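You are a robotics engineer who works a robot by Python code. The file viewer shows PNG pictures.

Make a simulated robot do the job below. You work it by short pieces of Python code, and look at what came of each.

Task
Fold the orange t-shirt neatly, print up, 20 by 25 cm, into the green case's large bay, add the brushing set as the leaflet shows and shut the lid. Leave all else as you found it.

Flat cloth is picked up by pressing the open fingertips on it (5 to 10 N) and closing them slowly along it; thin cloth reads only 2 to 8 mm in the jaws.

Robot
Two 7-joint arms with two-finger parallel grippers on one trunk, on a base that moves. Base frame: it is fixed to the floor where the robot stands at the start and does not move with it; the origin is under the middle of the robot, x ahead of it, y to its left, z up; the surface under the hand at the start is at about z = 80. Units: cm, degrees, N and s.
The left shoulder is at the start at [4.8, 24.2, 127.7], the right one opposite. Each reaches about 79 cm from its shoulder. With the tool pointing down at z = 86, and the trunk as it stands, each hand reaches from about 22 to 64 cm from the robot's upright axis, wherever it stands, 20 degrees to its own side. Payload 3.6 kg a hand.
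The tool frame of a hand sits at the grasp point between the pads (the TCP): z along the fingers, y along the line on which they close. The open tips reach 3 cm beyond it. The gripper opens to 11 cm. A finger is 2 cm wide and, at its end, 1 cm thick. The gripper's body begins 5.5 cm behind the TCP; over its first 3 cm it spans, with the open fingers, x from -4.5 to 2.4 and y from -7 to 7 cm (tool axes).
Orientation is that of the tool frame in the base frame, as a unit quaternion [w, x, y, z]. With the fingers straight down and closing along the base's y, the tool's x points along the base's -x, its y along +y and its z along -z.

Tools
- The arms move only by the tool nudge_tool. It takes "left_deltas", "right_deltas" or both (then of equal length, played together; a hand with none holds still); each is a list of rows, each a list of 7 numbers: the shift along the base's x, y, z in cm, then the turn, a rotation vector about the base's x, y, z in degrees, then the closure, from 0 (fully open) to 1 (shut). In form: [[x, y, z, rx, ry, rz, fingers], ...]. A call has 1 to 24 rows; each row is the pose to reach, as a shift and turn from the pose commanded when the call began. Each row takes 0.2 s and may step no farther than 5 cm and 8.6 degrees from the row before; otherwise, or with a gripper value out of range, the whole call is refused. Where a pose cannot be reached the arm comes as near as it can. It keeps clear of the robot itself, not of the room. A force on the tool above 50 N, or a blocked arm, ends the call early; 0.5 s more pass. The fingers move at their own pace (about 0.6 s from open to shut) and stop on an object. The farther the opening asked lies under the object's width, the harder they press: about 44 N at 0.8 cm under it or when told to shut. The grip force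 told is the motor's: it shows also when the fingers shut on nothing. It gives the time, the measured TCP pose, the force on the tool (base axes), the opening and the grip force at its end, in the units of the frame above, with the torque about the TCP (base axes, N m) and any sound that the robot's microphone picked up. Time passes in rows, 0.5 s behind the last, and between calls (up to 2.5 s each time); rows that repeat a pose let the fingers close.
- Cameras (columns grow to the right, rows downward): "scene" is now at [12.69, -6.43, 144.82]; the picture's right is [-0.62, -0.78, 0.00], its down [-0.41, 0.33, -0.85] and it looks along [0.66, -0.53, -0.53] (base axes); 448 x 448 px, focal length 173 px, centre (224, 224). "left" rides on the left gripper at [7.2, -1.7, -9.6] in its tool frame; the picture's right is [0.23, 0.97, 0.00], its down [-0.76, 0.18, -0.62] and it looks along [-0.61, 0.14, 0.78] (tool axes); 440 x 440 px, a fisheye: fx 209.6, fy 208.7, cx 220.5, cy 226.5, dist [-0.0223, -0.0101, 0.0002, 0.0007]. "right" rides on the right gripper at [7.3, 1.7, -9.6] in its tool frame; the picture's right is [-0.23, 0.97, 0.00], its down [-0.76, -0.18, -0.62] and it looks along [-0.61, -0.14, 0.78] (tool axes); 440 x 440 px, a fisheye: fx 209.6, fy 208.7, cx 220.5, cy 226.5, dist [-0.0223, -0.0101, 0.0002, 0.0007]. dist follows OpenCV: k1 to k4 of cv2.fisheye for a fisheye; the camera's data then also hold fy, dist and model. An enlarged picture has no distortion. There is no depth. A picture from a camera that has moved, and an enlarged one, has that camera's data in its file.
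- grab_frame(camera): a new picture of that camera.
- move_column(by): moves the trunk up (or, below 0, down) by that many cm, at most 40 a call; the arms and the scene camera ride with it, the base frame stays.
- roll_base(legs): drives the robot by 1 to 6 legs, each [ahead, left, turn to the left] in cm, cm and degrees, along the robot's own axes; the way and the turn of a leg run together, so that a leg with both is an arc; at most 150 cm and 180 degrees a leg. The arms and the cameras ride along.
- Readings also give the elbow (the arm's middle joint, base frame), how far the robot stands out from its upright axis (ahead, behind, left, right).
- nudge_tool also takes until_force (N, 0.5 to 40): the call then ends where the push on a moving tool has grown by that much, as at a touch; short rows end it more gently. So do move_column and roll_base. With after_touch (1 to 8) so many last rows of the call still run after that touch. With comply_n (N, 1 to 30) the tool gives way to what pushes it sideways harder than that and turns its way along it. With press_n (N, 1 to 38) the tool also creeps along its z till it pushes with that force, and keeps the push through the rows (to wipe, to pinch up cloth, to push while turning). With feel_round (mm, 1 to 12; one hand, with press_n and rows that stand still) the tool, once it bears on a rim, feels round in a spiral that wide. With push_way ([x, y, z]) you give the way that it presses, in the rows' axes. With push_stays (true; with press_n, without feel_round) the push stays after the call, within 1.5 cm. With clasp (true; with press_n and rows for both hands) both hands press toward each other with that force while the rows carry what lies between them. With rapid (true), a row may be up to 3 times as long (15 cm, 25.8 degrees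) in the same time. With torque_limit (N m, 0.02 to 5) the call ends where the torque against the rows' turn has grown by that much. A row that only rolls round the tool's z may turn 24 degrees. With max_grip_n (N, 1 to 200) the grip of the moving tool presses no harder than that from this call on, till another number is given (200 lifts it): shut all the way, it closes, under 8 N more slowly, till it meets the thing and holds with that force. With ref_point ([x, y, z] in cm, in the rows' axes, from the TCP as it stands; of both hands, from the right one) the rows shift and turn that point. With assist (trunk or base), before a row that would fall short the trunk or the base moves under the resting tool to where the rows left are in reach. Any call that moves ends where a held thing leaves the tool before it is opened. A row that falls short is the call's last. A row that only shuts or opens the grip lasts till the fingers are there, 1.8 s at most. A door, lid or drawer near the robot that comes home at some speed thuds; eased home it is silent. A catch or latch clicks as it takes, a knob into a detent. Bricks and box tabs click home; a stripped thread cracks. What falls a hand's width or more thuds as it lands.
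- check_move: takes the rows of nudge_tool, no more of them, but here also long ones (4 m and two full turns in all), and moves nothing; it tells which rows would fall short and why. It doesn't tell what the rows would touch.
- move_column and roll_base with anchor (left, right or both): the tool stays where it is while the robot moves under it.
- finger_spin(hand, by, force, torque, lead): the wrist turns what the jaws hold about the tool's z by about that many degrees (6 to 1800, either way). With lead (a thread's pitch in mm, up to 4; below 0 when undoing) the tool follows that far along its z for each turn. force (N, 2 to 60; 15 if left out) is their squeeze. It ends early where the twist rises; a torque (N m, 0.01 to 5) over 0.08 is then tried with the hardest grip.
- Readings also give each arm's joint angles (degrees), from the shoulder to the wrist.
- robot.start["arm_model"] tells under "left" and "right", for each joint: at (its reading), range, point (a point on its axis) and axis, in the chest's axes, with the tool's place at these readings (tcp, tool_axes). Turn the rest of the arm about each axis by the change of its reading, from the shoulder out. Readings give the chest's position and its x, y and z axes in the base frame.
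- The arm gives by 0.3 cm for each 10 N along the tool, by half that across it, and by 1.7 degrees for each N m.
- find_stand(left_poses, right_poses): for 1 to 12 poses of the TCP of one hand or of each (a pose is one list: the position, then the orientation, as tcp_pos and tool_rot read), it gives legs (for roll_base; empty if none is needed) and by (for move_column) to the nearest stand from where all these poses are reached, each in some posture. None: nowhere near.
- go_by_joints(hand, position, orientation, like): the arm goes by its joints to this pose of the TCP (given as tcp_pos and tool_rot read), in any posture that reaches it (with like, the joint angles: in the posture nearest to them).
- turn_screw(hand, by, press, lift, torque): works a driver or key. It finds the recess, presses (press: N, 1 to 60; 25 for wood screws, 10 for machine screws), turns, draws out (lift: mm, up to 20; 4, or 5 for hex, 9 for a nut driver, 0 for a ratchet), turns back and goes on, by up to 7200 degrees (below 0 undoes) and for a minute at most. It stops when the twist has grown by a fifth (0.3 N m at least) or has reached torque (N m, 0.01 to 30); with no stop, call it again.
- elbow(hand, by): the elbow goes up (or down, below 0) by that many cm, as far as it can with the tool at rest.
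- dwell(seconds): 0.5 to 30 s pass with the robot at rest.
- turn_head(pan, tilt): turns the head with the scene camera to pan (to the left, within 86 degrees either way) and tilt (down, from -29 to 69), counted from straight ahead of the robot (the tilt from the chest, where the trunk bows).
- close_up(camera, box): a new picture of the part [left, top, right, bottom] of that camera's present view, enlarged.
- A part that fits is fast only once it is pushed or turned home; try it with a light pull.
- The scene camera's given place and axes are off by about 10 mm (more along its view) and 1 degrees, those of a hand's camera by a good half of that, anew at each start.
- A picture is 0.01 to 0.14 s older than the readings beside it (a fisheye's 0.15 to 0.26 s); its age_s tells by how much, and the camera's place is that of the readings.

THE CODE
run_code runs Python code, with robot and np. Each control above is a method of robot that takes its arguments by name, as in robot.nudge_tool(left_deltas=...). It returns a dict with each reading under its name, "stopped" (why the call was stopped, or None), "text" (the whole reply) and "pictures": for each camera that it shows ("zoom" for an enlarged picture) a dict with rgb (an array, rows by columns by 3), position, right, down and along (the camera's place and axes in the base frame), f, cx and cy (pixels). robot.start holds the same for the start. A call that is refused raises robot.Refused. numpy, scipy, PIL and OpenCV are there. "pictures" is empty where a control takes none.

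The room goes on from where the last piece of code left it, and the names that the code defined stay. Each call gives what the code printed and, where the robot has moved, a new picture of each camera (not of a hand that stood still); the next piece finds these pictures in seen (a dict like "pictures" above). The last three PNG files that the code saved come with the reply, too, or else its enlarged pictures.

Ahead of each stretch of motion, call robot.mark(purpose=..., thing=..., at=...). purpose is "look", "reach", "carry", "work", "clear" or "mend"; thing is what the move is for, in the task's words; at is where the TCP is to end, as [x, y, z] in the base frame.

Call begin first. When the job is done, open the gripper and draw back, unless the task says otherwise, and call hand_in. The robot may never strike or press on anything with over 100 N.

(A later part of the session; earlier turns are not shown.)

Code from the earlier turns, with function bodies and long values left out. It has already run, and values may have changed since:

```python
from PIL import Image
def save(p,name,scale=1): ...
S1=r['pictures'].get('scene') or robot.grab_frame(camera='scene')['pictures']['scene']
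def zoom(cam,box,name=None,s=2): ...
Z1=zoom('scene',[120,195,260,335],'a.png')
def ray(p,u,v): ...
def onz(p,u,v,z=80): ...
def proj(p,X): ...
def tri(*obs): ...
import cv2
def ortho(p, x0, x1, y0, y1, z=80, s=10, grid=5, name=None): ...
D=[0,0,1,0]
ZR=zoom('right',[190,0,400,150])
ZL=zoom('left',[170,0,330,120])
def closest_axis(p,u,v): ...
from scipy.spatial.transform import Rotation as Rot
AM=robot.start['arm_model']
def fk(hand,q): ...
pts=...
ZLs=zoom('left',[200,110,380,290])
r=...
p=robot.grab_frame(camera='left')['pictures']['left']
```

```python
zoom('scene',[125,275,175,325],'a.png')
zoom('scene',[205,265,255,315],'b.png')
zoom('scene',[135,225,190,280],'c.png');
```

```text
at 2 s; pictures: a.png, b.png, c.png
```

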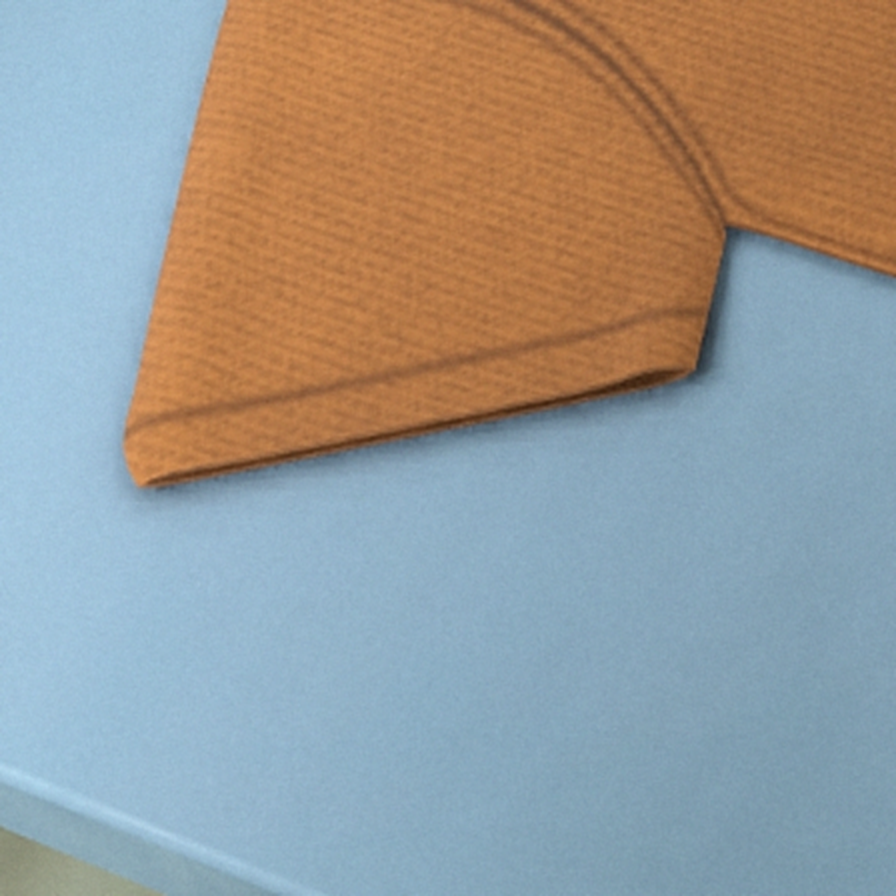

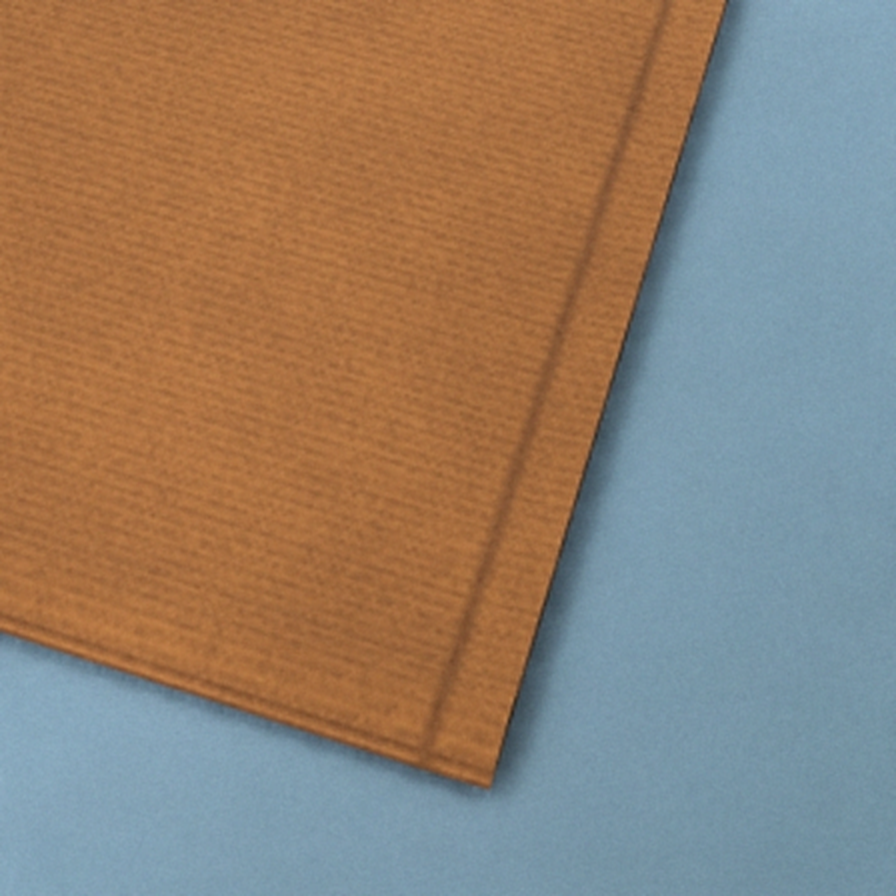

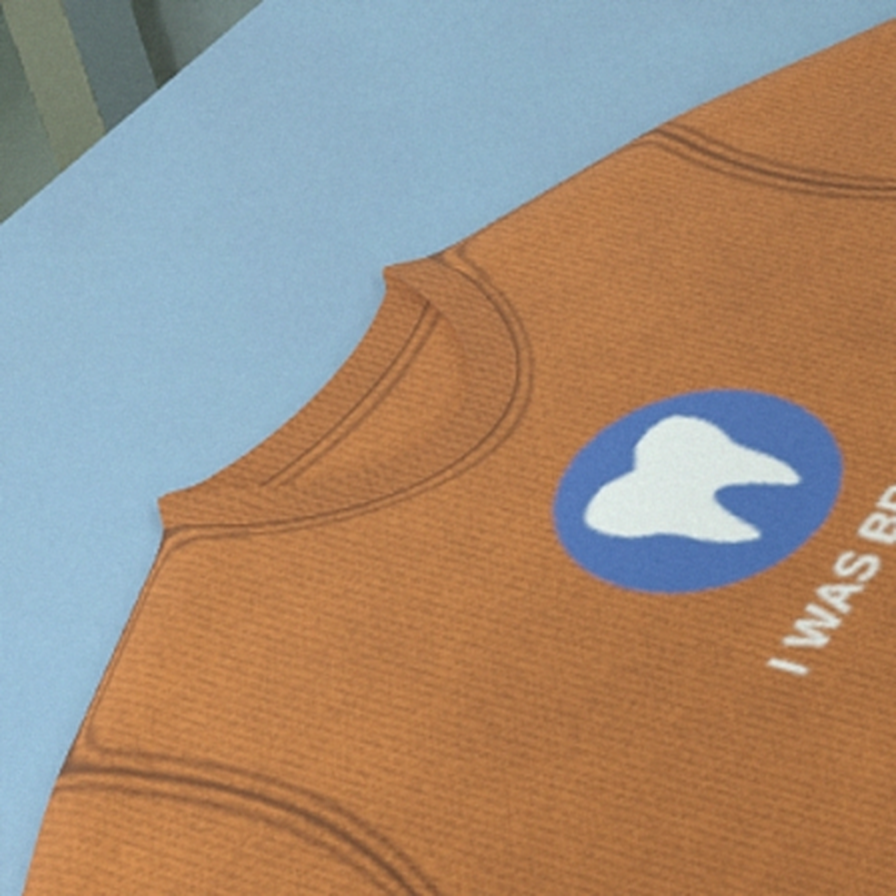

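```python
TH=np.radians(-3.4)
RT=Rot.from_euler('z',TH).as_matrix()
def W(p): return RT@np.array(p,float)      # table -> world
def T(p): return RT.T@np.array(p,float)    # world -> table
print('leg feet',T(onz(S1,280/2,722/2,0)),T(onz(S1,183/2,718/2,0)))
print('base corners',onz(ZL,405/2,200/2,8),onz(ZL,511/2,236/2,8),onz(ZL,455/2,236/2,15))
print('table corners',T(onz(S1,139/2,592/2,80)),T(onz(Z1,314/2,97/2,80)),T(onz(ZL,686/2,351/2,80)),T(onz(ZR,201/2,377/2,80)))
for k,(u,v) in pts.items() if isinstance(pts,dict) else []: pass
SP={'hem_near':(720,728),'hem_far':(838,331),'pit_near':(291,592),'pit_far':(527,261),'slv_near_lo':(279,645),'slv_near_hi':(79,686),'slv_far_lo':(553,239),'slv_far_hi':(487,184),'sh_near':(120,495),'sh_far':(355,243),'neck_near':(160,387),'neck_far':(248,297),'logo':(370,384)}
for k,(u,v) in SP.items(): print(k,T(onz(Z1,u/2,v/2,80.2)))
for n,b in [('hem_near',(175,276)),('hem_far',(66,590)),('slv_near_hi',(613,287)),('neck_near',(554,522)),('neck_far',(488,600)),('pit_near',(464,364)),('sh_near',(584,436))]:
    print('L',n,T(onz(ZLs,b[0]/2,b[1]/2,80.2)))
ZLc=zoom('left',[0,80,170,260])
ZRc=zoom('right',[40,160,250,310],'a.png')
for n,uv,z in [('front-left bottom',(432,413),80),('back-left bottom',(478,641),80)]: print(n,T(onz(ZLc,uv[0]/2,uv[1]/2,z)))
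for z in (85,86,87,88): print(z,T(onz(ZLc,387/2,405/2,z)),T(onz(ZLc,447/2,650/2,z)),T(onz(ZLc,135/2,577/2,z)))
```

```text
leg feet [37.05 71.33  0.  ] [ 27.49 103.72   0.  ]
base corners [ 14.24 -25.74   8.  ] [14.12 24.52  8.  ] [20.96 -1.4  15.  ]
table corners [33.16 75.7  80.  ] [105.15  75.75  80.  ] [32.3  72.15 80.  ] [ 30.81 -88.81  80.  ]
hem_near [48.74 11.49 80.2 ]
hem_far [85.05 11.56 80.2 ]
pit_near [48.68 40.93 80.2 ]
pit_far [85.4  40.43 80.2 ]
slv_near_lo [45.14 39.44 80.2 ]
slv_near_hi [38.93 49.45 80.2 ]
slv_far_lo [89.18 39.46 80.2 ]
slv_far_hi [95.42 49.33 80.2 ]
sh_near [51.69 57.21 80.2 ]
sh_far [82.78 56.82 80.2 ]
neck_near [61.53 61.67 80.2 ]
neck_far [73.07 61.65 80.2 ]
logo [67.1  45.93 80.2 ]
L hem_near [48.59 10.33 80.2 ]
L hem_far [84.75 10.87 80.2 ]
L slv_near_hi [38.42 47.44 80.2 ]
L neck_near [60.11 59.54 80.2 ]
L neck_far [71.55 59.73 80.2 ]
L pit_near [47.99 39.21 80.2 ]
L sh_near [50.77 55.27 80.2 ]
front-left bottom [ 41.96 -45.79  80.  ]
back-left bottom [ 72.17 -45.98  80.  ]
85 [ 42.28 -47.23  85.  ] [ 72.51 -47.81  85.  ] [ 73.65 -89.61  85.  ]
86 [ 42.18 -46.46  86.  ] [ 71.9  -47.04  86.  ] [ 73.02 -88.12  86.  ]
87 [ 42.08 -45.7   87.  ] [ 71.29 -46.26  87.  ] [ 72.39 -86.64  87.  ]
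88 [ 41.98 -44.93  88.  ] [ 70.68 -45.48  88.  ] [ 71.76 -85.15  88.  ]
at 2 s; pictures: a.png
```

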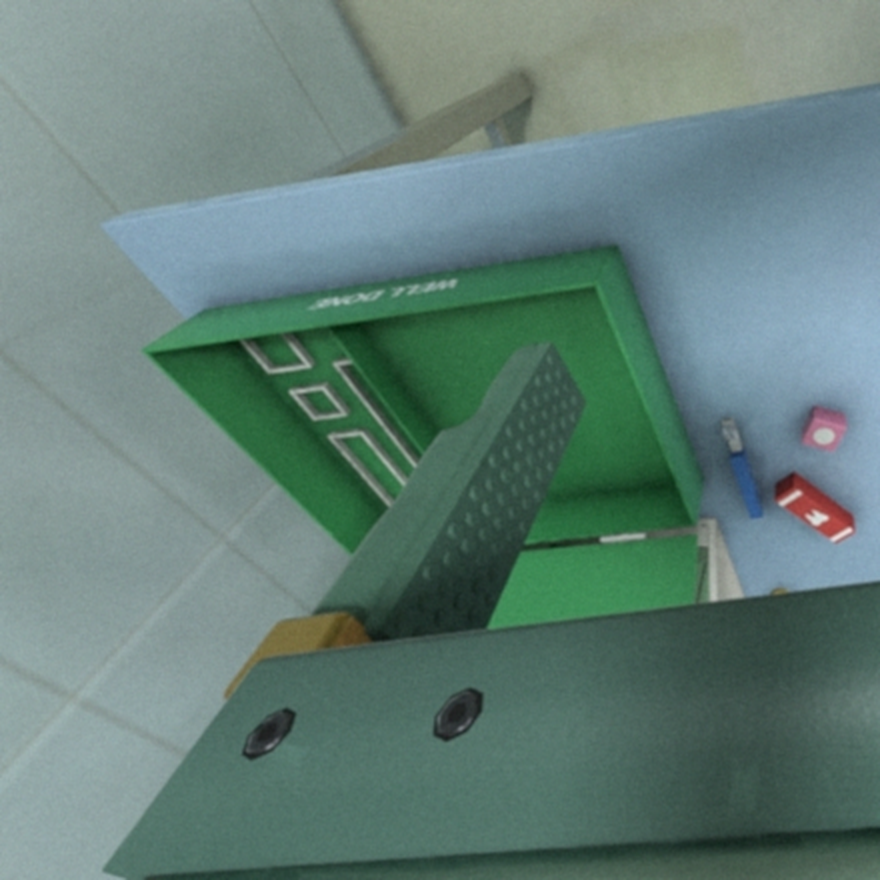

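```python
from scipy.optimize import least_squares
CP=Rot.from_euler('y',4.485,degrees=True).as_matrix()
def chest_of(bu,bv,hd,dz):
    Rb=Rot.from_euler('z',hd,degrees=True).as_matrix()
    return np.array([bu,bv,0])+Rb@np.array([2.56,-.05,127.84+dz]),Rb@CP   # in table frame
def ori(camdeg,tilt=(0,0,0)):
    # tool down, camera side (tool +x) at azimuth camdeg (table frame); then rotvec tilt (deg, table frame)
    a=np.radians(camdeg);x=np.array([np.cos(a),np.sin(a),0]);z=np.array([0,0,-1.]);y=np.cross(z,x)
    return Rot.from_rotvec(np.radians(tilt)).as_matrix()@np.c_[x,y,z]
def ik(hand,p,R,ch,q0=None,n=1,seed=0):
    c,C=ch;pl=C.T@(np.array(p)-c);Rl=C.T@R
    rg=np.array(AM[hand]['range']);rs=np.random.RandomState(seed);out=[]
    for i in range(n):
        s=np.array(q0,float) if (q0 is not None and i==0) else rs.uniform(rg[:,0],rg[:,1])
        s=np.clip(s,rg[:,0]+.1,rg[:,1]-.1)
        def f(q):
            a,B,_=fk(hand,q)
            return np.r_[a-pl,20*Rot.from_matrix(B@Rl.T).as_rotvec(),0.0005*(q-s)]
        r=least_squares(f,s,bounds=(rg[:,0],rg[:,1]),max_nfev=60)
        e=np.linalg.norm(r.fun[:6])
        out.append((e,r.x,C@fk(hand,r.x)[2][3]+c,float(np.min(np.r_[r.x-rg[:,0],rg[:,1]-r.x]))))
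    return out
ch=chest_of(16,34,0,-8)
np.set_printoptions(precision=1,suppress=True,linewidth=160)
for hand,p in (('left',[57,56,83]),('right',[57,12.5,83])):
    for cam in (90,-90):
        print(hand,cam)
        for e,q,el,m in sorted(ik(hand,p,ori(cam),ch,n=14),key=lambda t:-t[3]):
            if e<.1: print('  ',q,el,round(m))
```

```text
left 90
   [  39.9   40.1  -51.6  106.5   92.9 -120.2    0.8] [ 36.7  76.5 100.1] 38
   [  44.6   42.6  -58.3  106.5   93.2 -114.7    0.5] [ 37.6  77.4 101.8] 38
   [  90.7   43.4 -119.1  106.5 -122.7   71.4  137.4] [ 44.8  77.7 116.7] 28
   [  47.5   43.8  -62.3  106.5 -159.2  111.5  107.7] [ 38.1  77.9 102.9] 5
   [ 18.5 -13.6   7.4 106.5  88.7 164.    3.5] [30.7 51.2 90.9] 0
   [ 18.6 -13.6   7.4 106.5  88.7 164.    3.5] [30.7 51.2 90.9] 0
   [  20.6  -23.    16.   106.5   34.3 -151.3  -49.9] [31.3 46.7 92.6] 0
left -90
   [  80.6   46.4 -105.6  106.5 -130.8   81.3  -48.4] [ 43.2  78.8 113.3] 33
   [  93.9   42.  -123.5  106.5 -119.9   67.9  -40.7] [ 45.3  77.2 117.8] 23
   [  65.2   47.4  -85.6  106.5 -142.6   94.9  -58. ] [ 40.9  79.1 108.5] 21
   [  20.6  -23.    16.   106.5   34.3 -151.3  130.2] [31.3 46.7 92.6] 0
   [  43.6   42.1  -56.8  106.5 -164.   115.8  -76.6] [ 37.4  77.3 101.5] 0
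   [  27.6   28.7  -31.9  106.5  164.   140.1 -106.1] [33.8 71.8 94.8] 0
   [  43.6   42.1  -56.8  106.5 -164.   115.8  -76.6] [ 37.4  77.3 101.5] 0
right 90
   [  79.9   45.7 -104.7  106.4 -131.4   82.1  -48.2] [ 43.4 -10.5 113. ] 33
   [  92.    42.  -120.9  106.4 -121.5   69.9  -41. ] [ 45.3  -9.2 117.1] 26
   [  62.8   46.4  -82.5  106.4 -144.9   97.4  -59.2] [ 40.8 -10.8 107.7] 19
   [  44.2   41.5  -57.7  106.4 -164.   115.8  -75.8] [ 37.7  -9.  101.5] 0
   [  44.2   41.5  -57.7  106.4 -164.   115.8  -75.8] [ 37.7  -9.  101.5] 0
   [  20.2  -23.    14.9  106.4   34.8 -151.5  131.4] [31.1 21.3 92.6] 0
   [  28.    28.3  -32.8  106.4  164.   140.  -105.3] [34.  -3.6 94.8] 0
right -90
   [  41.4   40.1  -53.8  106.4   93.  -119.1    1.6] [ 37.1  -8.5 100.5] 38
   [  45.    41.9  -58.8  106.4   93.2 -114.9    1.3] [ 37.8  -9.2 101.8] 38
   [  86.4   44.  -113.4  106.4 -126.2   75.8  135.7] [ 44.4 -10.  115.2] 34
   [  47.9   43.1  -62.8  106.4 -159.5  111.7  108.3] [ 38.3  -9.6 102.8] 5
   [  20.2  -23.    14.9  106.4   34.8 -151.5  -48.5] [31.1 21.3 92.6] 0
   [ 18.4 -13.6   6.4 106.4  89.  164.    4.6] [30.6 16.8 90.9] 0
   [ 18.4 -13.6   6.4 106.4  89.  164.    4.6] [30.6 16.8 90.9] 0
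at 2 s; pictures: none, as the robot has not moved
```

```python
ST={}
def upd(r,show=True):
    for k,v in r.items():
        if k not in('pictures','text'): ST[k]=v
    if show: brief(r)
    return r
def q2R(q): return Rot.from_quat([q[1],q[2],q[3],q[0]]).as_matrix()
def R2q(R):
    q=Rot.from_matrix(R).as_quat(); return [float(q[3]),float(q[0]),float(q[1]),float(q[2])]
def brief(r):
    print('t',r.get('time_s'),'stopped:',r.get('stopped'))
    for h in('left','right'):
        if h+'_tcp_pos' in r:
            R=RT.T@q2R(r[h+'_tool_rot'])
            print(' ',h,'T',np.round(T(r[h+'_tcp_pos']),2).tolist(),'z',np.round(R[:,2],2).tolist(),'x',np.round(R[:,0],2).tolist(),'F',r[h+'_ft_force'],'w',r[h+'_width'],'g',r[h+'_grip_force'],'q',np.round(r[h+'_joint angles']).tolist(),'el',np.round(T(r[h+'_elbow'])).tolist())
    known=('time_s','left_','right_','trunk travel','robot x','stands out','chest ','head pan')
    for l in r['text'].split('\n'):
        if not l.startswith(known) or 'mean' in l or ' hand' in l: print('  >',l)
    if 'robot x, y, heading' in r:
        b=r['robot x, y, heading'];print('  base',np.round(T([b[0],b[1],0])[:2],1),round(b[2]+3.4,1),'chest z',r['chest position'][2])
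upd(robot.start,False)
def drive(u,v,hd=0,**kw):
    b=ST['robot x, y, heading'];tw=W([u,v,0])[:2]-np.array(b[:2]);h0=np.radians(b[2]);dh=np.radians(hd-3.4-b[2])
    c,s=np.cos(h0),np.sin(h0);d=np.array([c*tw[0]+s*tw[1],-s*tw[0]+c*tw[1]])
    if abs(dh)>1e-3:
        M=np.array([[np.sin(dh),-(1-np.cos(dh))],[1-np.cos(dh),np.sin(dh)]])/dh; d=np.linalg.solve(M,d)
    return upd(robot.roll_base(legs=[[float(d[0]),float(d[1]),float(np.degrees(dh))]],**kw))
def mark(purpose,thing,p): robot.mark(purpose=purpose,thing=thing,at=[float(x) for x in W(p)])
mark('reach','orange t-shirt',[56.5,12.3,95])
drive(18.5,34,0)
upd(robot.move_column(by=-8));
```

```text
t 4.7 stopped: None
  left T [61.21, 31.03, 134.46] z [0.0, -0.01, -1.0] x [-1.0, 0.0, -0.0] F [-0.1, 0.1, 0.3] w 11.0 g 0.0 q [135.0, 1.0, -102.0, 66.0, -89.0, 120.0, -158.0] el [47.0, 56.0, 148.0]
  right T [45.18, 2.92, 119.33] z [-0.01, -0.0, -1.0] x [-1.0, 0.0, 0.01] F [0.0, 0.4, 0.0] w 11.0 g 0.0 q [131.0, 79.0, -102.0, 140.0, 157.0, -125.0, 106.0] el [30.0, -21.0, 132.0]
  base [17.8 33.9] -0.5 chest z 127.82
t 6.2 stopped: None
  left T [61.08, 30.97, 126.57] z [0.0, -0.01, -1.0] x [-1.0, 0.0, -0.0] F [0.1, 0.2, 0.1] w 11.0 g 0.1 q [140.0, 3.0, -100.0, 72.0, -89.0, 119.0, -153.0] el [49.0, 57.0, 140.0]
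  right T [45.08, 2.87, 111.37] z [-0.01, -0.0, -1.0] x [-1.0, 0.0, 0.01] F [-0.2, -0.2, -0.1] w 11.0 g 0.1 q [109.0, 82.0, -73.0, 144.0, 164.0, -133.0, 115.0] el [31.0, -21.0, 122.0]
  base [17.8 33.9] -0.5 chest z 119.87
at 6 s; pictures: scene, right, left
```

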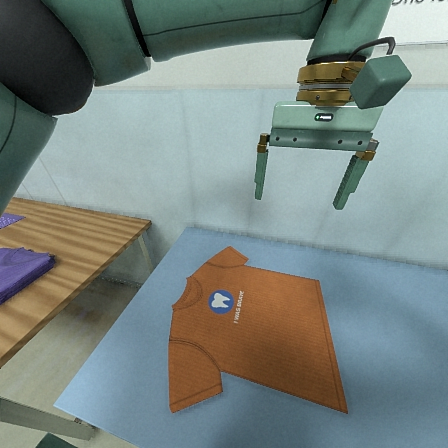

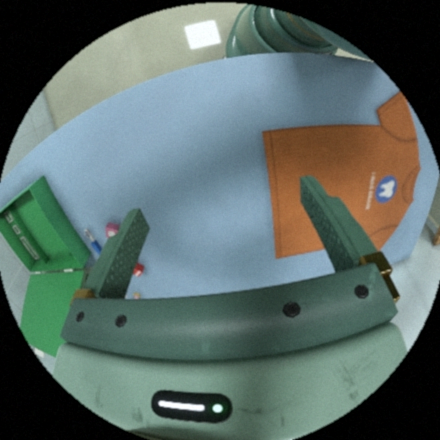

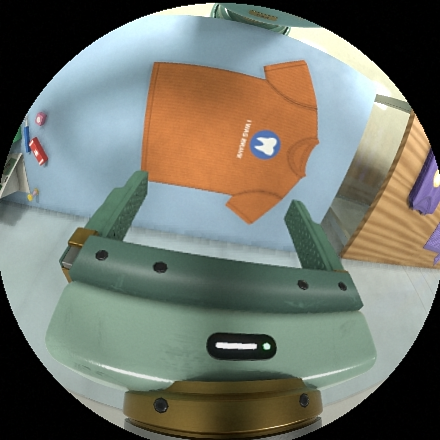

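```python
def orthoT(p,u0,u1,v0,v1,z=80,s=10,grid=5,name=None,marks=()):
    q=dict(p)
    for k in('position','right','down','along'): q[k]=T(p[k])
    im=ortho(q,u0,u1,v0,v1,z,s,grid)
    for m in marks: cv2.circle(im,(int((v1-m[1])*s),int((u1-m[0])*s)),4,(255,0,255),1)
    if name: Image.fromarray(im).save(name)
    return im
def tz(p,u,v,z,s=2): return T(onz(p,u/s,v/s,z))
def box_for(cam,P,pad=8,pic=None):
    p=pic or robot.grab_frame(camera=cam)['pictures'][cam]
    uv=proj(p,np.array([W(x) for x in P]));lo=uv.min(0)-pad;hi=uv.max(0)+pad
    n=p['rgb'].shape[0];w=min(max(hi-lo),n);c=(lo+hi)/2;c=np.clip(c,w/2,n-w/2)
    return [int(c[0]-w/2),int(c[1]-w/2),int(c[0]+w/2),int(c[1]+w/2)]
def zoomT(cam,u0,u1,v0,v1,z=80,name=None,pad=4):
    return zoom(cam,box_for(cam,[[u,v,z] for u in(u0,u1) for v in(v0,v1)],pad),name)
A1=zoomT('scene',38,96,9,63);A2=zoomT('left',38,96,9,63);A3=zoomT('right',38,96,9,63)
orthoT(A1,32,102,2,70,80.2,12,name='a.png');orthoT(A2,32,102,2,70,80.2,12,name='b.png');orthoT(A3,32,102,2,70,80.2,12,name='c.png');
```

```text
at 6 s; pictures: a.png, b.png, c.png
```

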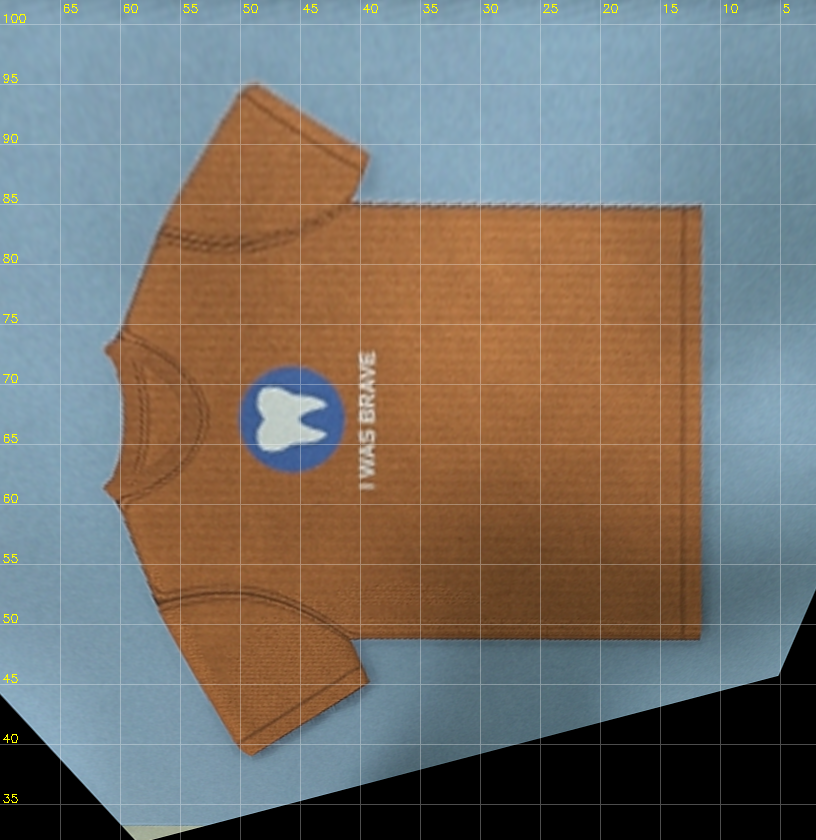

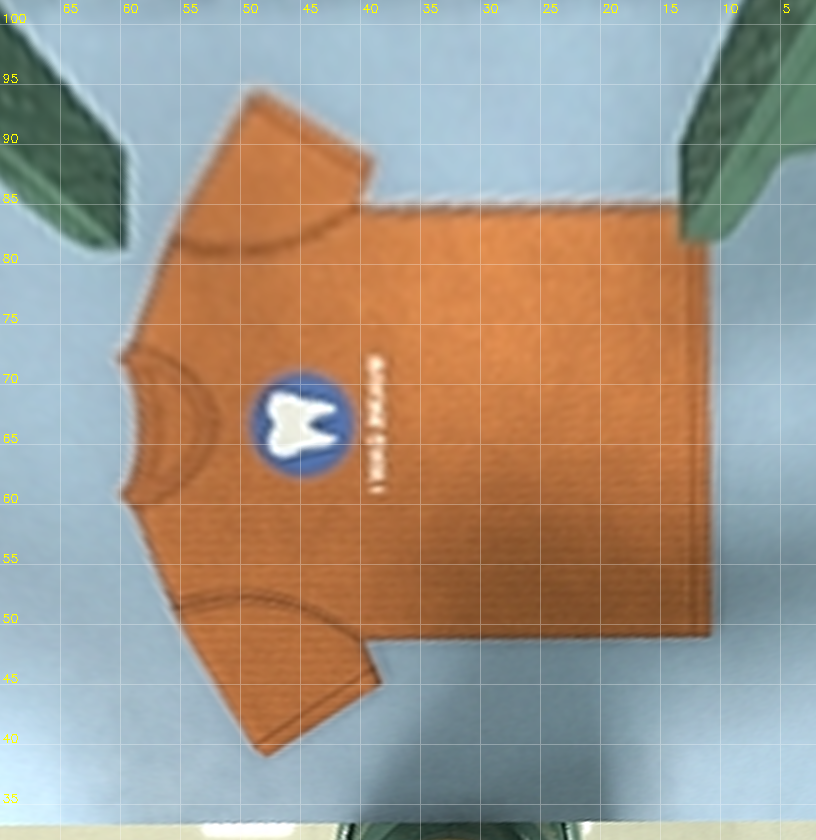

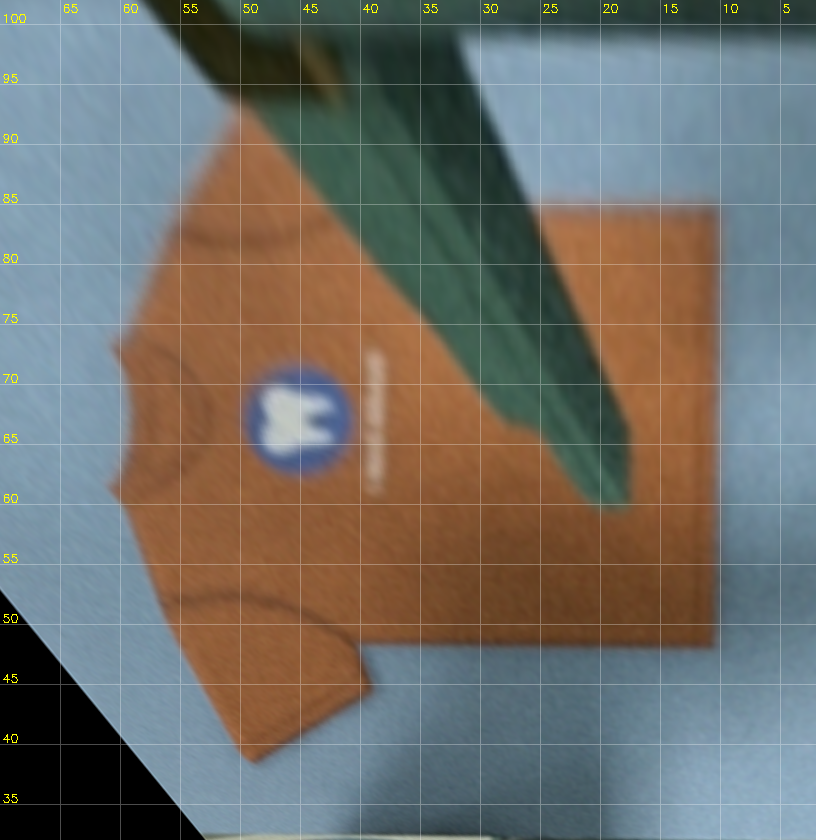

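```python
def gj(hand,p,R,like=None):
    kw=dict(hand=hand,position=[float(x) for x in W(p)],orientation=R2q(RT@R))
    if like is not None: kw['like']=[float(x) for x in like]
    return upd(robot.go_by_joints(**kw))
ch=chest_of(17.8,33.9,-.5,-8)
sl=ik('left',[56.5,56,94],ori(90),ch,q0=[55,45,-58,106,95,-110,0])[0];print(sl)
sr=ik('right',[56.5,12.1,94],ori(-90),ch,q0=[55,45,-58,106,95,-110,0])[0];print(sr)
mark('reach','orange t-shirt, shoulder',[56.5,56,94])
gj('left',[56.5,56,94],ori(90),sl[1])
mark('reach','orange t-shirt, hem',[56.5,12.1,94])
gj('right',[56.5,12.1,94],ori(-90),sr[1]);
```

```text
(np.float64(4.860579820786593e-05), array([  64.4,   51.9,  -67.3,  121. ,  114.9, -120.8,   16.1]), array([ 41.8,  80.7, 110. ]), 23.044538148216446)
(np.float64(4.988325099762899e-05), array([  65.3,   49.9,  -68.2,  119.9,  115. , -121.2,   16.4]), array([ 41.8, -12.6, 109.8]), 24.07786767332226)
t 11.2 stopped: None
  left T [56.49, 56.02, 93.96] z [0.0, -0.0, -1.0] x [0.0, 1.0, -0.0] F [-0.2, 0.1, 0.2] w 11.0 g 0.0 q [68.0, 54.0, -69.0, 126.0, 115.0, -119.0, 18.0] el [43.0, 82.0, 110.0]
  right T [45.13, 2.87, 111.32] z [-0.01, -0.01, -1.0] x [-1.0, 0.0, 0.01] F [-0.2, 0.1, -0.1] w 11.0 g 0.0 q [109.0, 82.0, -73.0, 144.0, 164.0, -133.0, 115.0] el [31.0, -21.0, 122.0]
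  base [17.8 33.9] -0.5 chest z 119.89
t 13.4 stopped: None
  left T [56.5, 56.0, 93.96] z [0.0, -0.0, -1.0] x [0.0, 1.0, -0.0] F [0.0, 0.1, 0.2] w 11.0 g 0.1 q [68.0, 54.0, -69.0, 126.0, 115.0, -119.0, 18.0] el [43.0, 82.0, 110.0]
  right T [56.51, 12.1, 93.99] z [0.0, 0.0, -1.0] x [-0.0, -1.0, 0.0] F [-0.1, 0.1, 0.1] w 11.0 g 0.1 q [68.0, 52.0, -69.0, 126.0, 115.0, -121.0, 20.0] el [43.0, -14.0, 110.0]
  base [17.8 33.9] -0.5 chest z 119.84
at 13 s; pictures: scene, right, left
```

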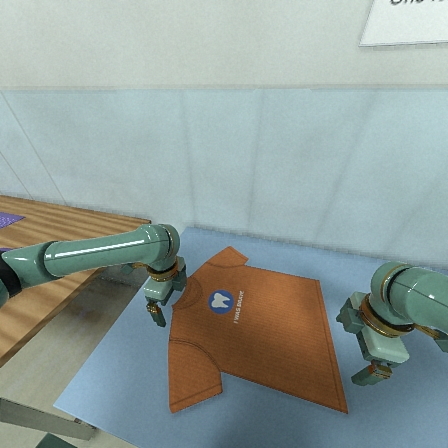

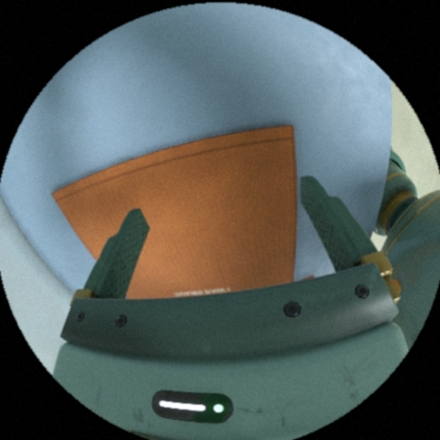

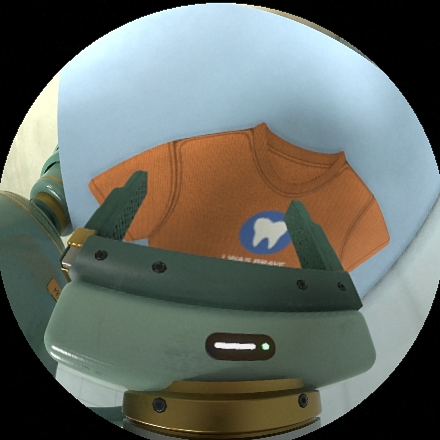

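```python
orthoT(seen['left'],36,90,40,70,80.2,15,name='a.png',marks=[(56.5,56)]);orthoT(seen['right'],36,90,0,30,80.2,15,name='b.png',marks=[(56.5,12.1)])
zoom('scene',[330,0,448,118],'c.png',1);
```

```text
at 13 s; pictures: a.png, b.png, c.png
```

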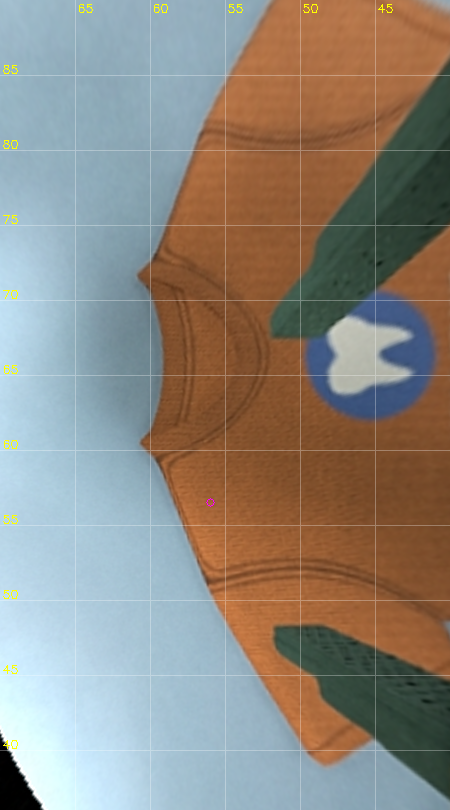

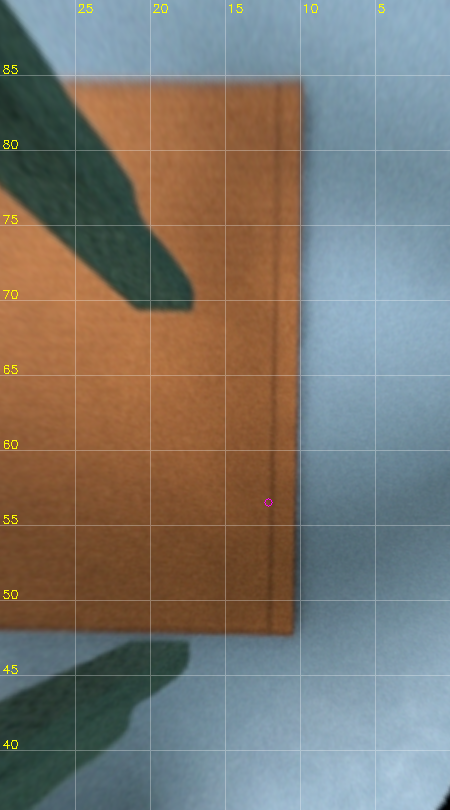

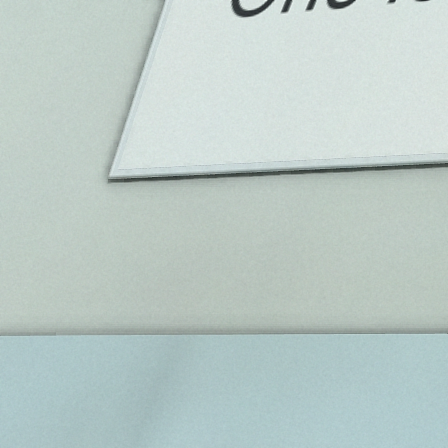

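```python
from scipy.spatial.transform import Slerp
CL={'left':0.,'right':0.}
def cur(h): return T(ST[h+'_tcp_pos']),RT.T@q2R(ST[h+'_tool_rot'])
def cl(w): return float(np.clip(1-w/11,0,1))
def rows_for(h,poses):
    p0,R0=cur(h);out=[]
    for p,R,c in poses:
        out.append([float(x) for x in np.r_[W(np.array(p)-p0),W(np.degrees(Rot.from_matrix(R@R0.T).as_rotvec())),c]])
    return out
def interp(wps,step=4.,ang=7.5,ns=None):
    """wps: {hand:[(p,R,c),...]} same length; returns {hand:[poses]}"""
    hs=list(wps);prev={h:(*cur(h),CL[h]) for h in hs};out={h:[] for h in hs}
    for i in range(len(wps[hs[0]])):
        tg={}
        for h in hs:
            p,R,c=wps[h][i]
            tg[h]=(prev[h][0] if p is None else np.array(p,float),prev[h][1] if R is None else R,prev[h][2] if c is None else c)
        n=1
        for h in hs:
            n=max(n,int(np.ceil(np.linalg.norm(tg[h][0]-prev[h][0])/step-1e-6)),int(np.ceil(np.degrees(Rot.from_matrix(tg[h][1]@prev[h][1].T).magnitude())/ang-1e-6)))
        if ns and ns[i]: n=max(ns[i],1)
        for h in hs:
            rv=Rot.from_matrix(tg[h][1]@prev[h][1].T).as_rotvec()
            for k in range(1,n+1):
                t=k/n
                out[h].append((prev[h][0]+(tg[h][0]-prev[h][0])*t,Rot.from_rotvec(rv*t).as_matrix()@prev[h][1],prev[h][2]+(tg[h][2]-prev[h][2])*t))
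        prev=tg
    return out
def check(P):
    n=len(next(iter(P.values())));idx=np.unique(np.linspace(0,n-1,min(n,24)).round().astype(int))
    r=robot.check_move(**{h+'_deltas':rows_for(h,[P[h][i] for i in idx]) for h in P});print('CHECK',n,'rows:',r['text']);return r
def play(P,show=True,**kw):
    n=len(next(iter(P.values())));k=int(np.ceil(n/24));m=int(np.ceil(n/k))
    for i in range(0,n,m):
        r=robot.nudge_tool(**{h+'_deltas':rows_for(h,P[h][i:i+m]) for h in P},**kw)
        for h in P: CL[h]=P[h][i:i+m][-1][2]
        upd(r,show and (i+m>=n or bool(r['stopped'])))
        if r['stopped']: break
    return r
def move(left=None,right=None,step=4.,ang=7.5,ns=None,dry=False,show=True,**kw):
    w={h:x for h,x in(('left',left),('right',right)) if x is not None}
    P=interp(w,step,ang,ns)
    return check(P) if dry else play(P,show,**kw)
mark('reach','orange t-shirt, near fold line',[55.9,11.8,83.2])
move(left=[([55.9,56,86],ori(90),cl(4.6)),([55.9,56,83.9],None,None)],right=[([55.9,11.8,86],ori(-90),cl(4.6)),([55.9,11.8,83.9],None,None)],ns=[3,2])
c=cl(4.6)
r=upd(robot.nudge_tool(left_deltas=[[0,0,0,0,0,0,c]]*6,right_deltas=[[0,0,0,0,0,0,c]]*6,press_n=7))
```

```text
t 14.9 stopped: None
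  left T [55.88, 55.93, 83.86] z [0.0, 0.0, -1.0] x [-0.01, 1.0, 0.0] F [0.1, 0.2, 0.0] w 4.58 g 0.1 q [53.0, 52.0, -70.0, 120.0, 93.0, -108.0, 8.0] el [41.0, 81.0, 105.0]
  right T [55.89, 11.75, 83.86] z [0.0, 0.0, -1.0] x [-0.0, -1.0, 0.0] F [-0.2, -0.1, 0.2] w 4.62 g 0.1 q [53.0, 50.0, -70.0, 119.0, 93.0, -109.0, 8.0] el [41.0, -13.0, 105.0]
  > left joints allow a turn about the tool's z of: [180.0, -160.0]
  > right joints allow a turn about the tool's z of: [160.0, -180.0]
  base [17.8 33.9] -0.5 chest z 119.82
t 16.2 stopped: None
  left T [55.93, 55.97, 83.56] z [0.01, 0.0, -1.0] x [-0.01, 1.0, 0.0] F [-0.9, 0.7, 7.5] w 4.56 g 0.1 q [52.0, 52.0, -70.0, 119.0, 92.0, -107.0, 8.0] el [41.0, 81.0, 105.0]
  right T [55.85, 11.78, 83.06] z [0.0, 0.0, -1.0] x [0.0, -1.0, 0.0] F [-0.7, -0.5, 7.5] w 4.62 g 0.0 q [52.0, 50.0, -70.0, 118.0, 92.0, -108.0, 7.0] el [41.0, -13.0, 104.0]
  > left_mean force: [-0.64, 0.28, 4.84]
  > right_mean force: [-0.06, -0.11, 2.11]
  > left joints allow a turn about the tool's z of: [180.0, -160.0]
  > right joints allow a turn about the tool's z of: [160.0, -180.0]
  base [17.8 33.9] -0.5 chest z 119.85
at 16 s; pictures: scene, right, left
```

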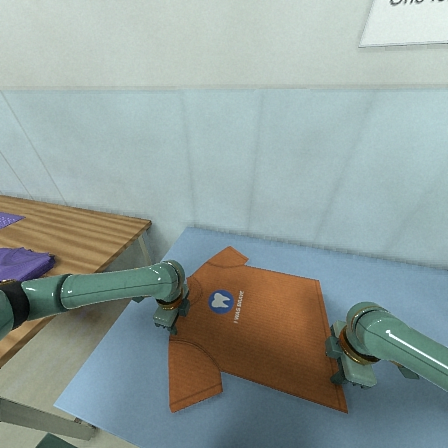

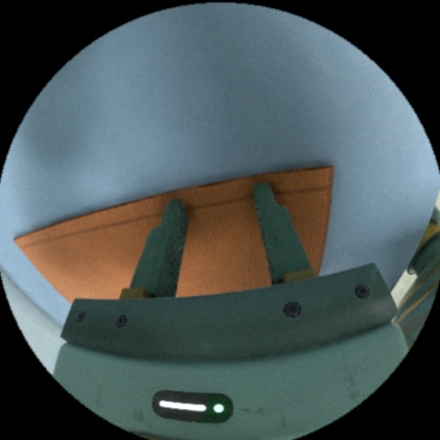

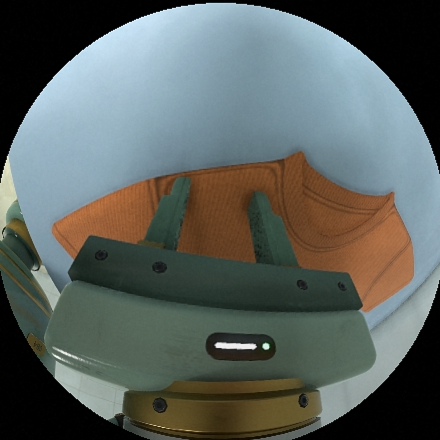

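```python
mark('work','pinch the orange t-shirt',[55.9,11.8,83.1])
cs=list(np.linspace(cl(4.6),1,11)[1:])+[1,1]
r=upd(robot.nudge_tool(left_deltas=[[0,0,0,0,0,0,float(c)] for c in cs],right_deltas=[[0,0,0,0,0,0,float(c)] for c in cs],press_n=7))
CL.update(left=1.,right=1.)
zoom('right',[150,140,290,280],'a.png');zoom('left',[150,140,290,280],'b.png');
```

```text
t 20.8 stopped: None
  left T [55.94, 55.98, 83.57] z [0.01, -0.0, -1.0] x [0.0, 1.0, -0.0] F [-0.2, 0.4, 6.4] w 0.36 g 44.1 q [52.0, 52.0, -70.0, 119.0, 92.0, -107.0, 7.0] el [41.0, 81.0, 105.0]
  right T [55.87, 11.8, 83.05] z [0.01, 0.0, -1.0] x [-0.0, -1.0, -0.0] F [-0.8, -0.5, 6.8] w 0.32 g 44.3 q [52.0, 50.0, -70.0, 118.0, 92.0, -108.0, 7.0] el [41.0, -13.0, 104.0]
  > left_mean force: [0.6, -0.41, 7.02]
  > right_mean force: [-0.25, 0.13, 6.92]
  > left joints allow a turn about the tool's z of: [180.0, -160.0]
  > right joints allow a turn about the tool's z of: [160.0, -180.0]
  base [17.8 33.9] -0.5 chest z 119.84
at 21 s; pictures: scene, right, left, a.png, b.png
```

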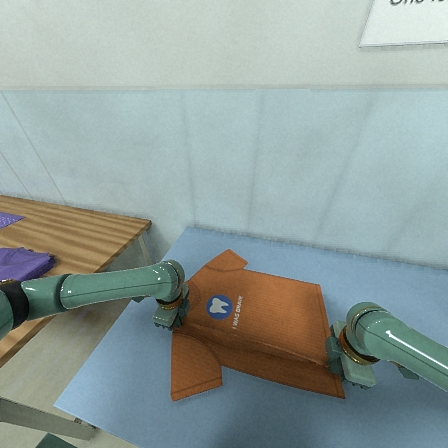

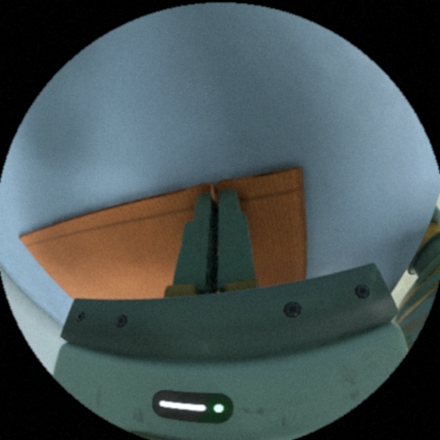

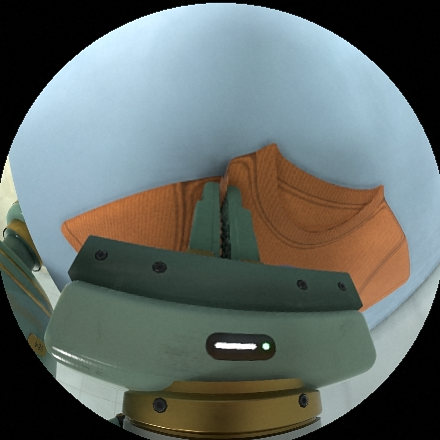

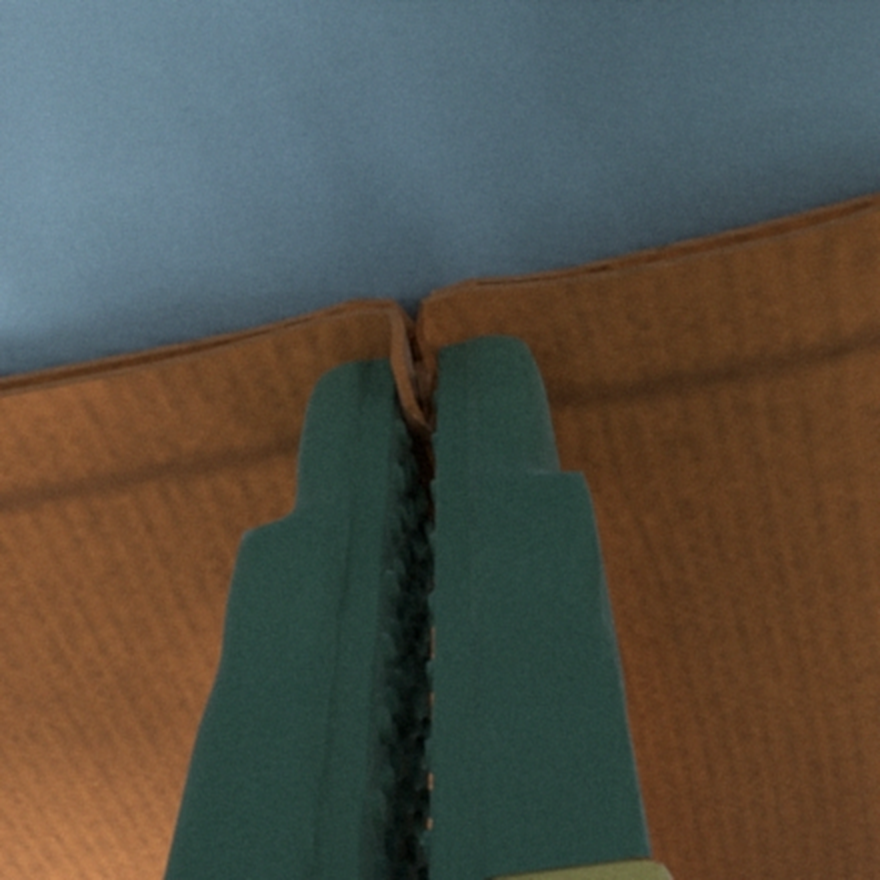

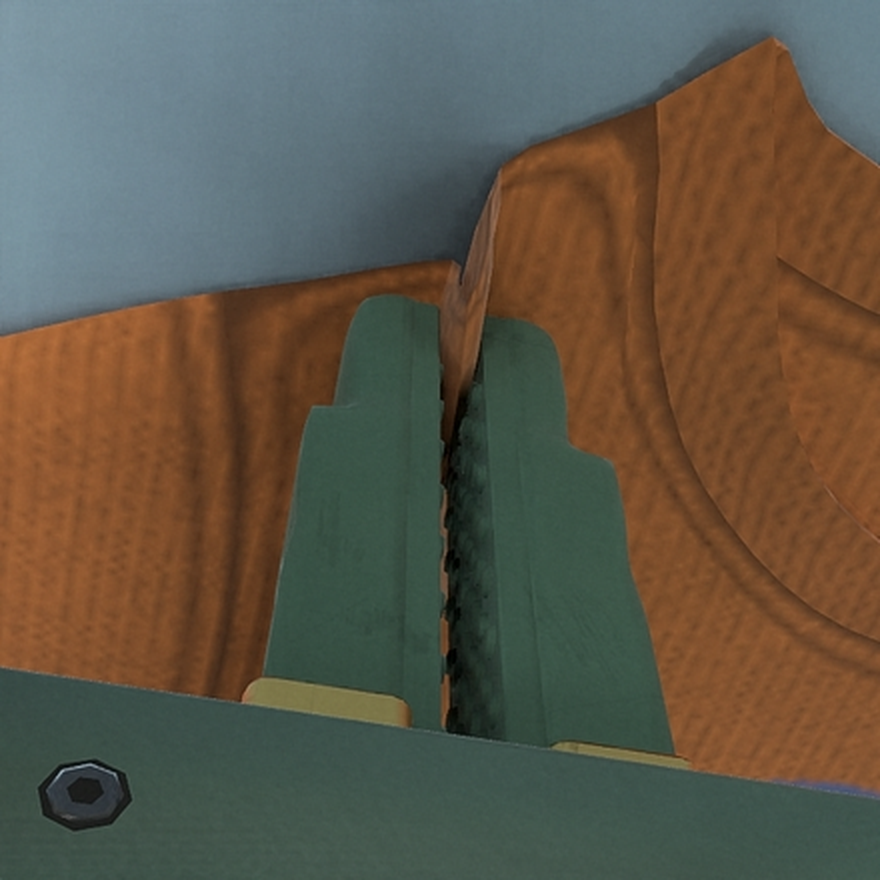

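```python
ZL_=83.57;ZR_=83.05
mark('work','fold the near side of the t-shirt under',[68,11.6,101])
def both(u,h,tilt=0,vl=56.15,vr=11.65,c=None,du=0):
    return ([u,vl,ZL_+h],ori(90,(0,tilt,0)),c),([u+du,vr,ZR_+h],ori(-90,(0,tilt,0)),c)
def seq(L): return dict(left=[a for a,b in L],right=[b for a,b in L])
r=move(**seq([both(56.3,2.5),both(59,8),both(63,13.5),both(68,18)]),step=2)
zoomT('scene',45,95,8,62,90,'a.png');
```

```text
t 24.1 stopped: None
  left T [67.98, 56.11, 101.27] z [-0.0, 0.0, -1.0] x [0.0, 1.0, 0.0] F [-0.2, -0.7, -0.3] w 0.36 g 44.3 q [84.0, 43.0, -70.0, 100.0, 128.0, -128.0, 9.0] el [49.0, 77.0, 115.0]
  right T [68.05, 11.63, 100.82] z [-0.0, -0.0, -1.0] x [-0.0, -1.0, 0.0] F [0.1, 0.8, -0.3] w 0.32 g 44.3 q [84.0, 42.0, -70.0, 99.0, 127.0, -128.0, 9.0] el [49.0, -9.0, 114.0]
  > left joints allow a turn about the tool's z of: [200.0, -200.0]
  > right joints allow a turn about the tool's z of: [200.0, -200.0]
  base [17.8 33.9] -0.5 chest z 119.82
at 24 s; pictures: scene, right, left, a.png
```

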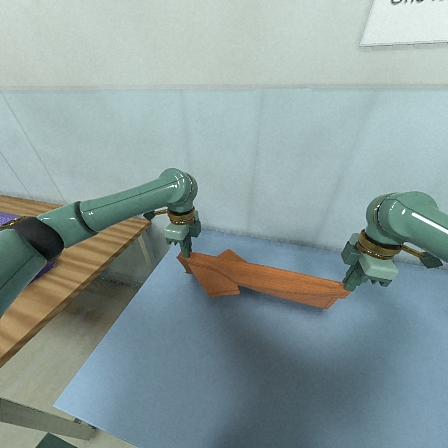

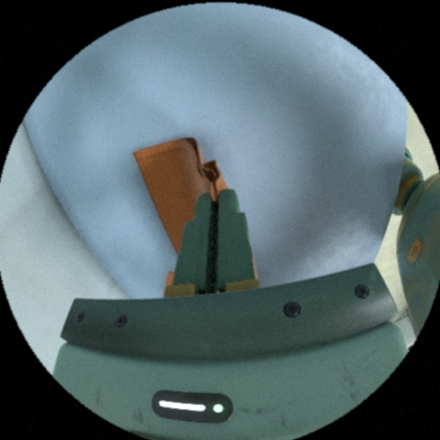

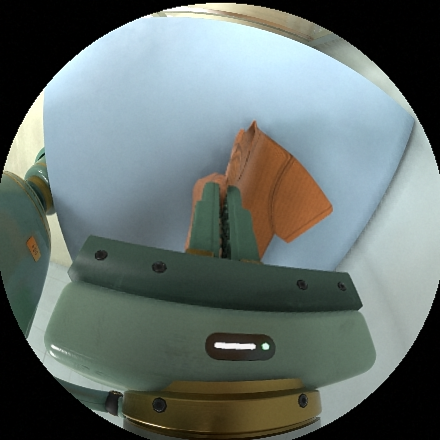

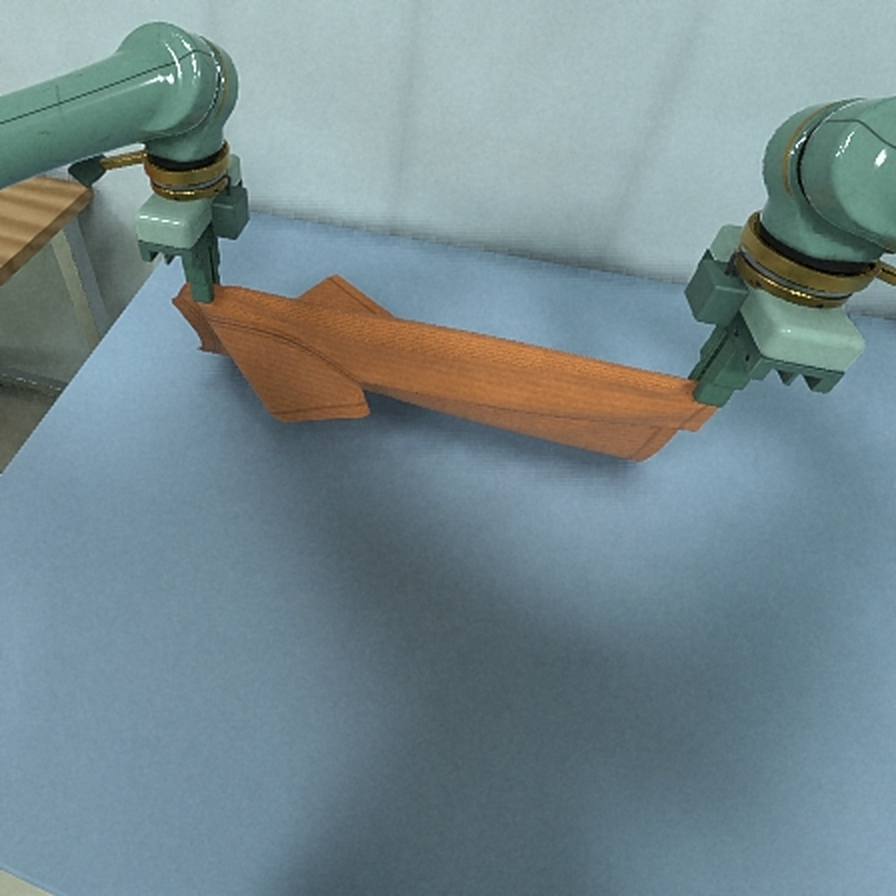

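```python
zoom('right',[120,110,290,280],'a.png');zoom('left',[170,100,350,280],'b.png')
orthoT(zoomT('scene',45,100,5,65,80),50,100,2,70,80.2,12,name='c.png');
```

```text
at 25 s; pictures: a.png, b.png, c.png
```

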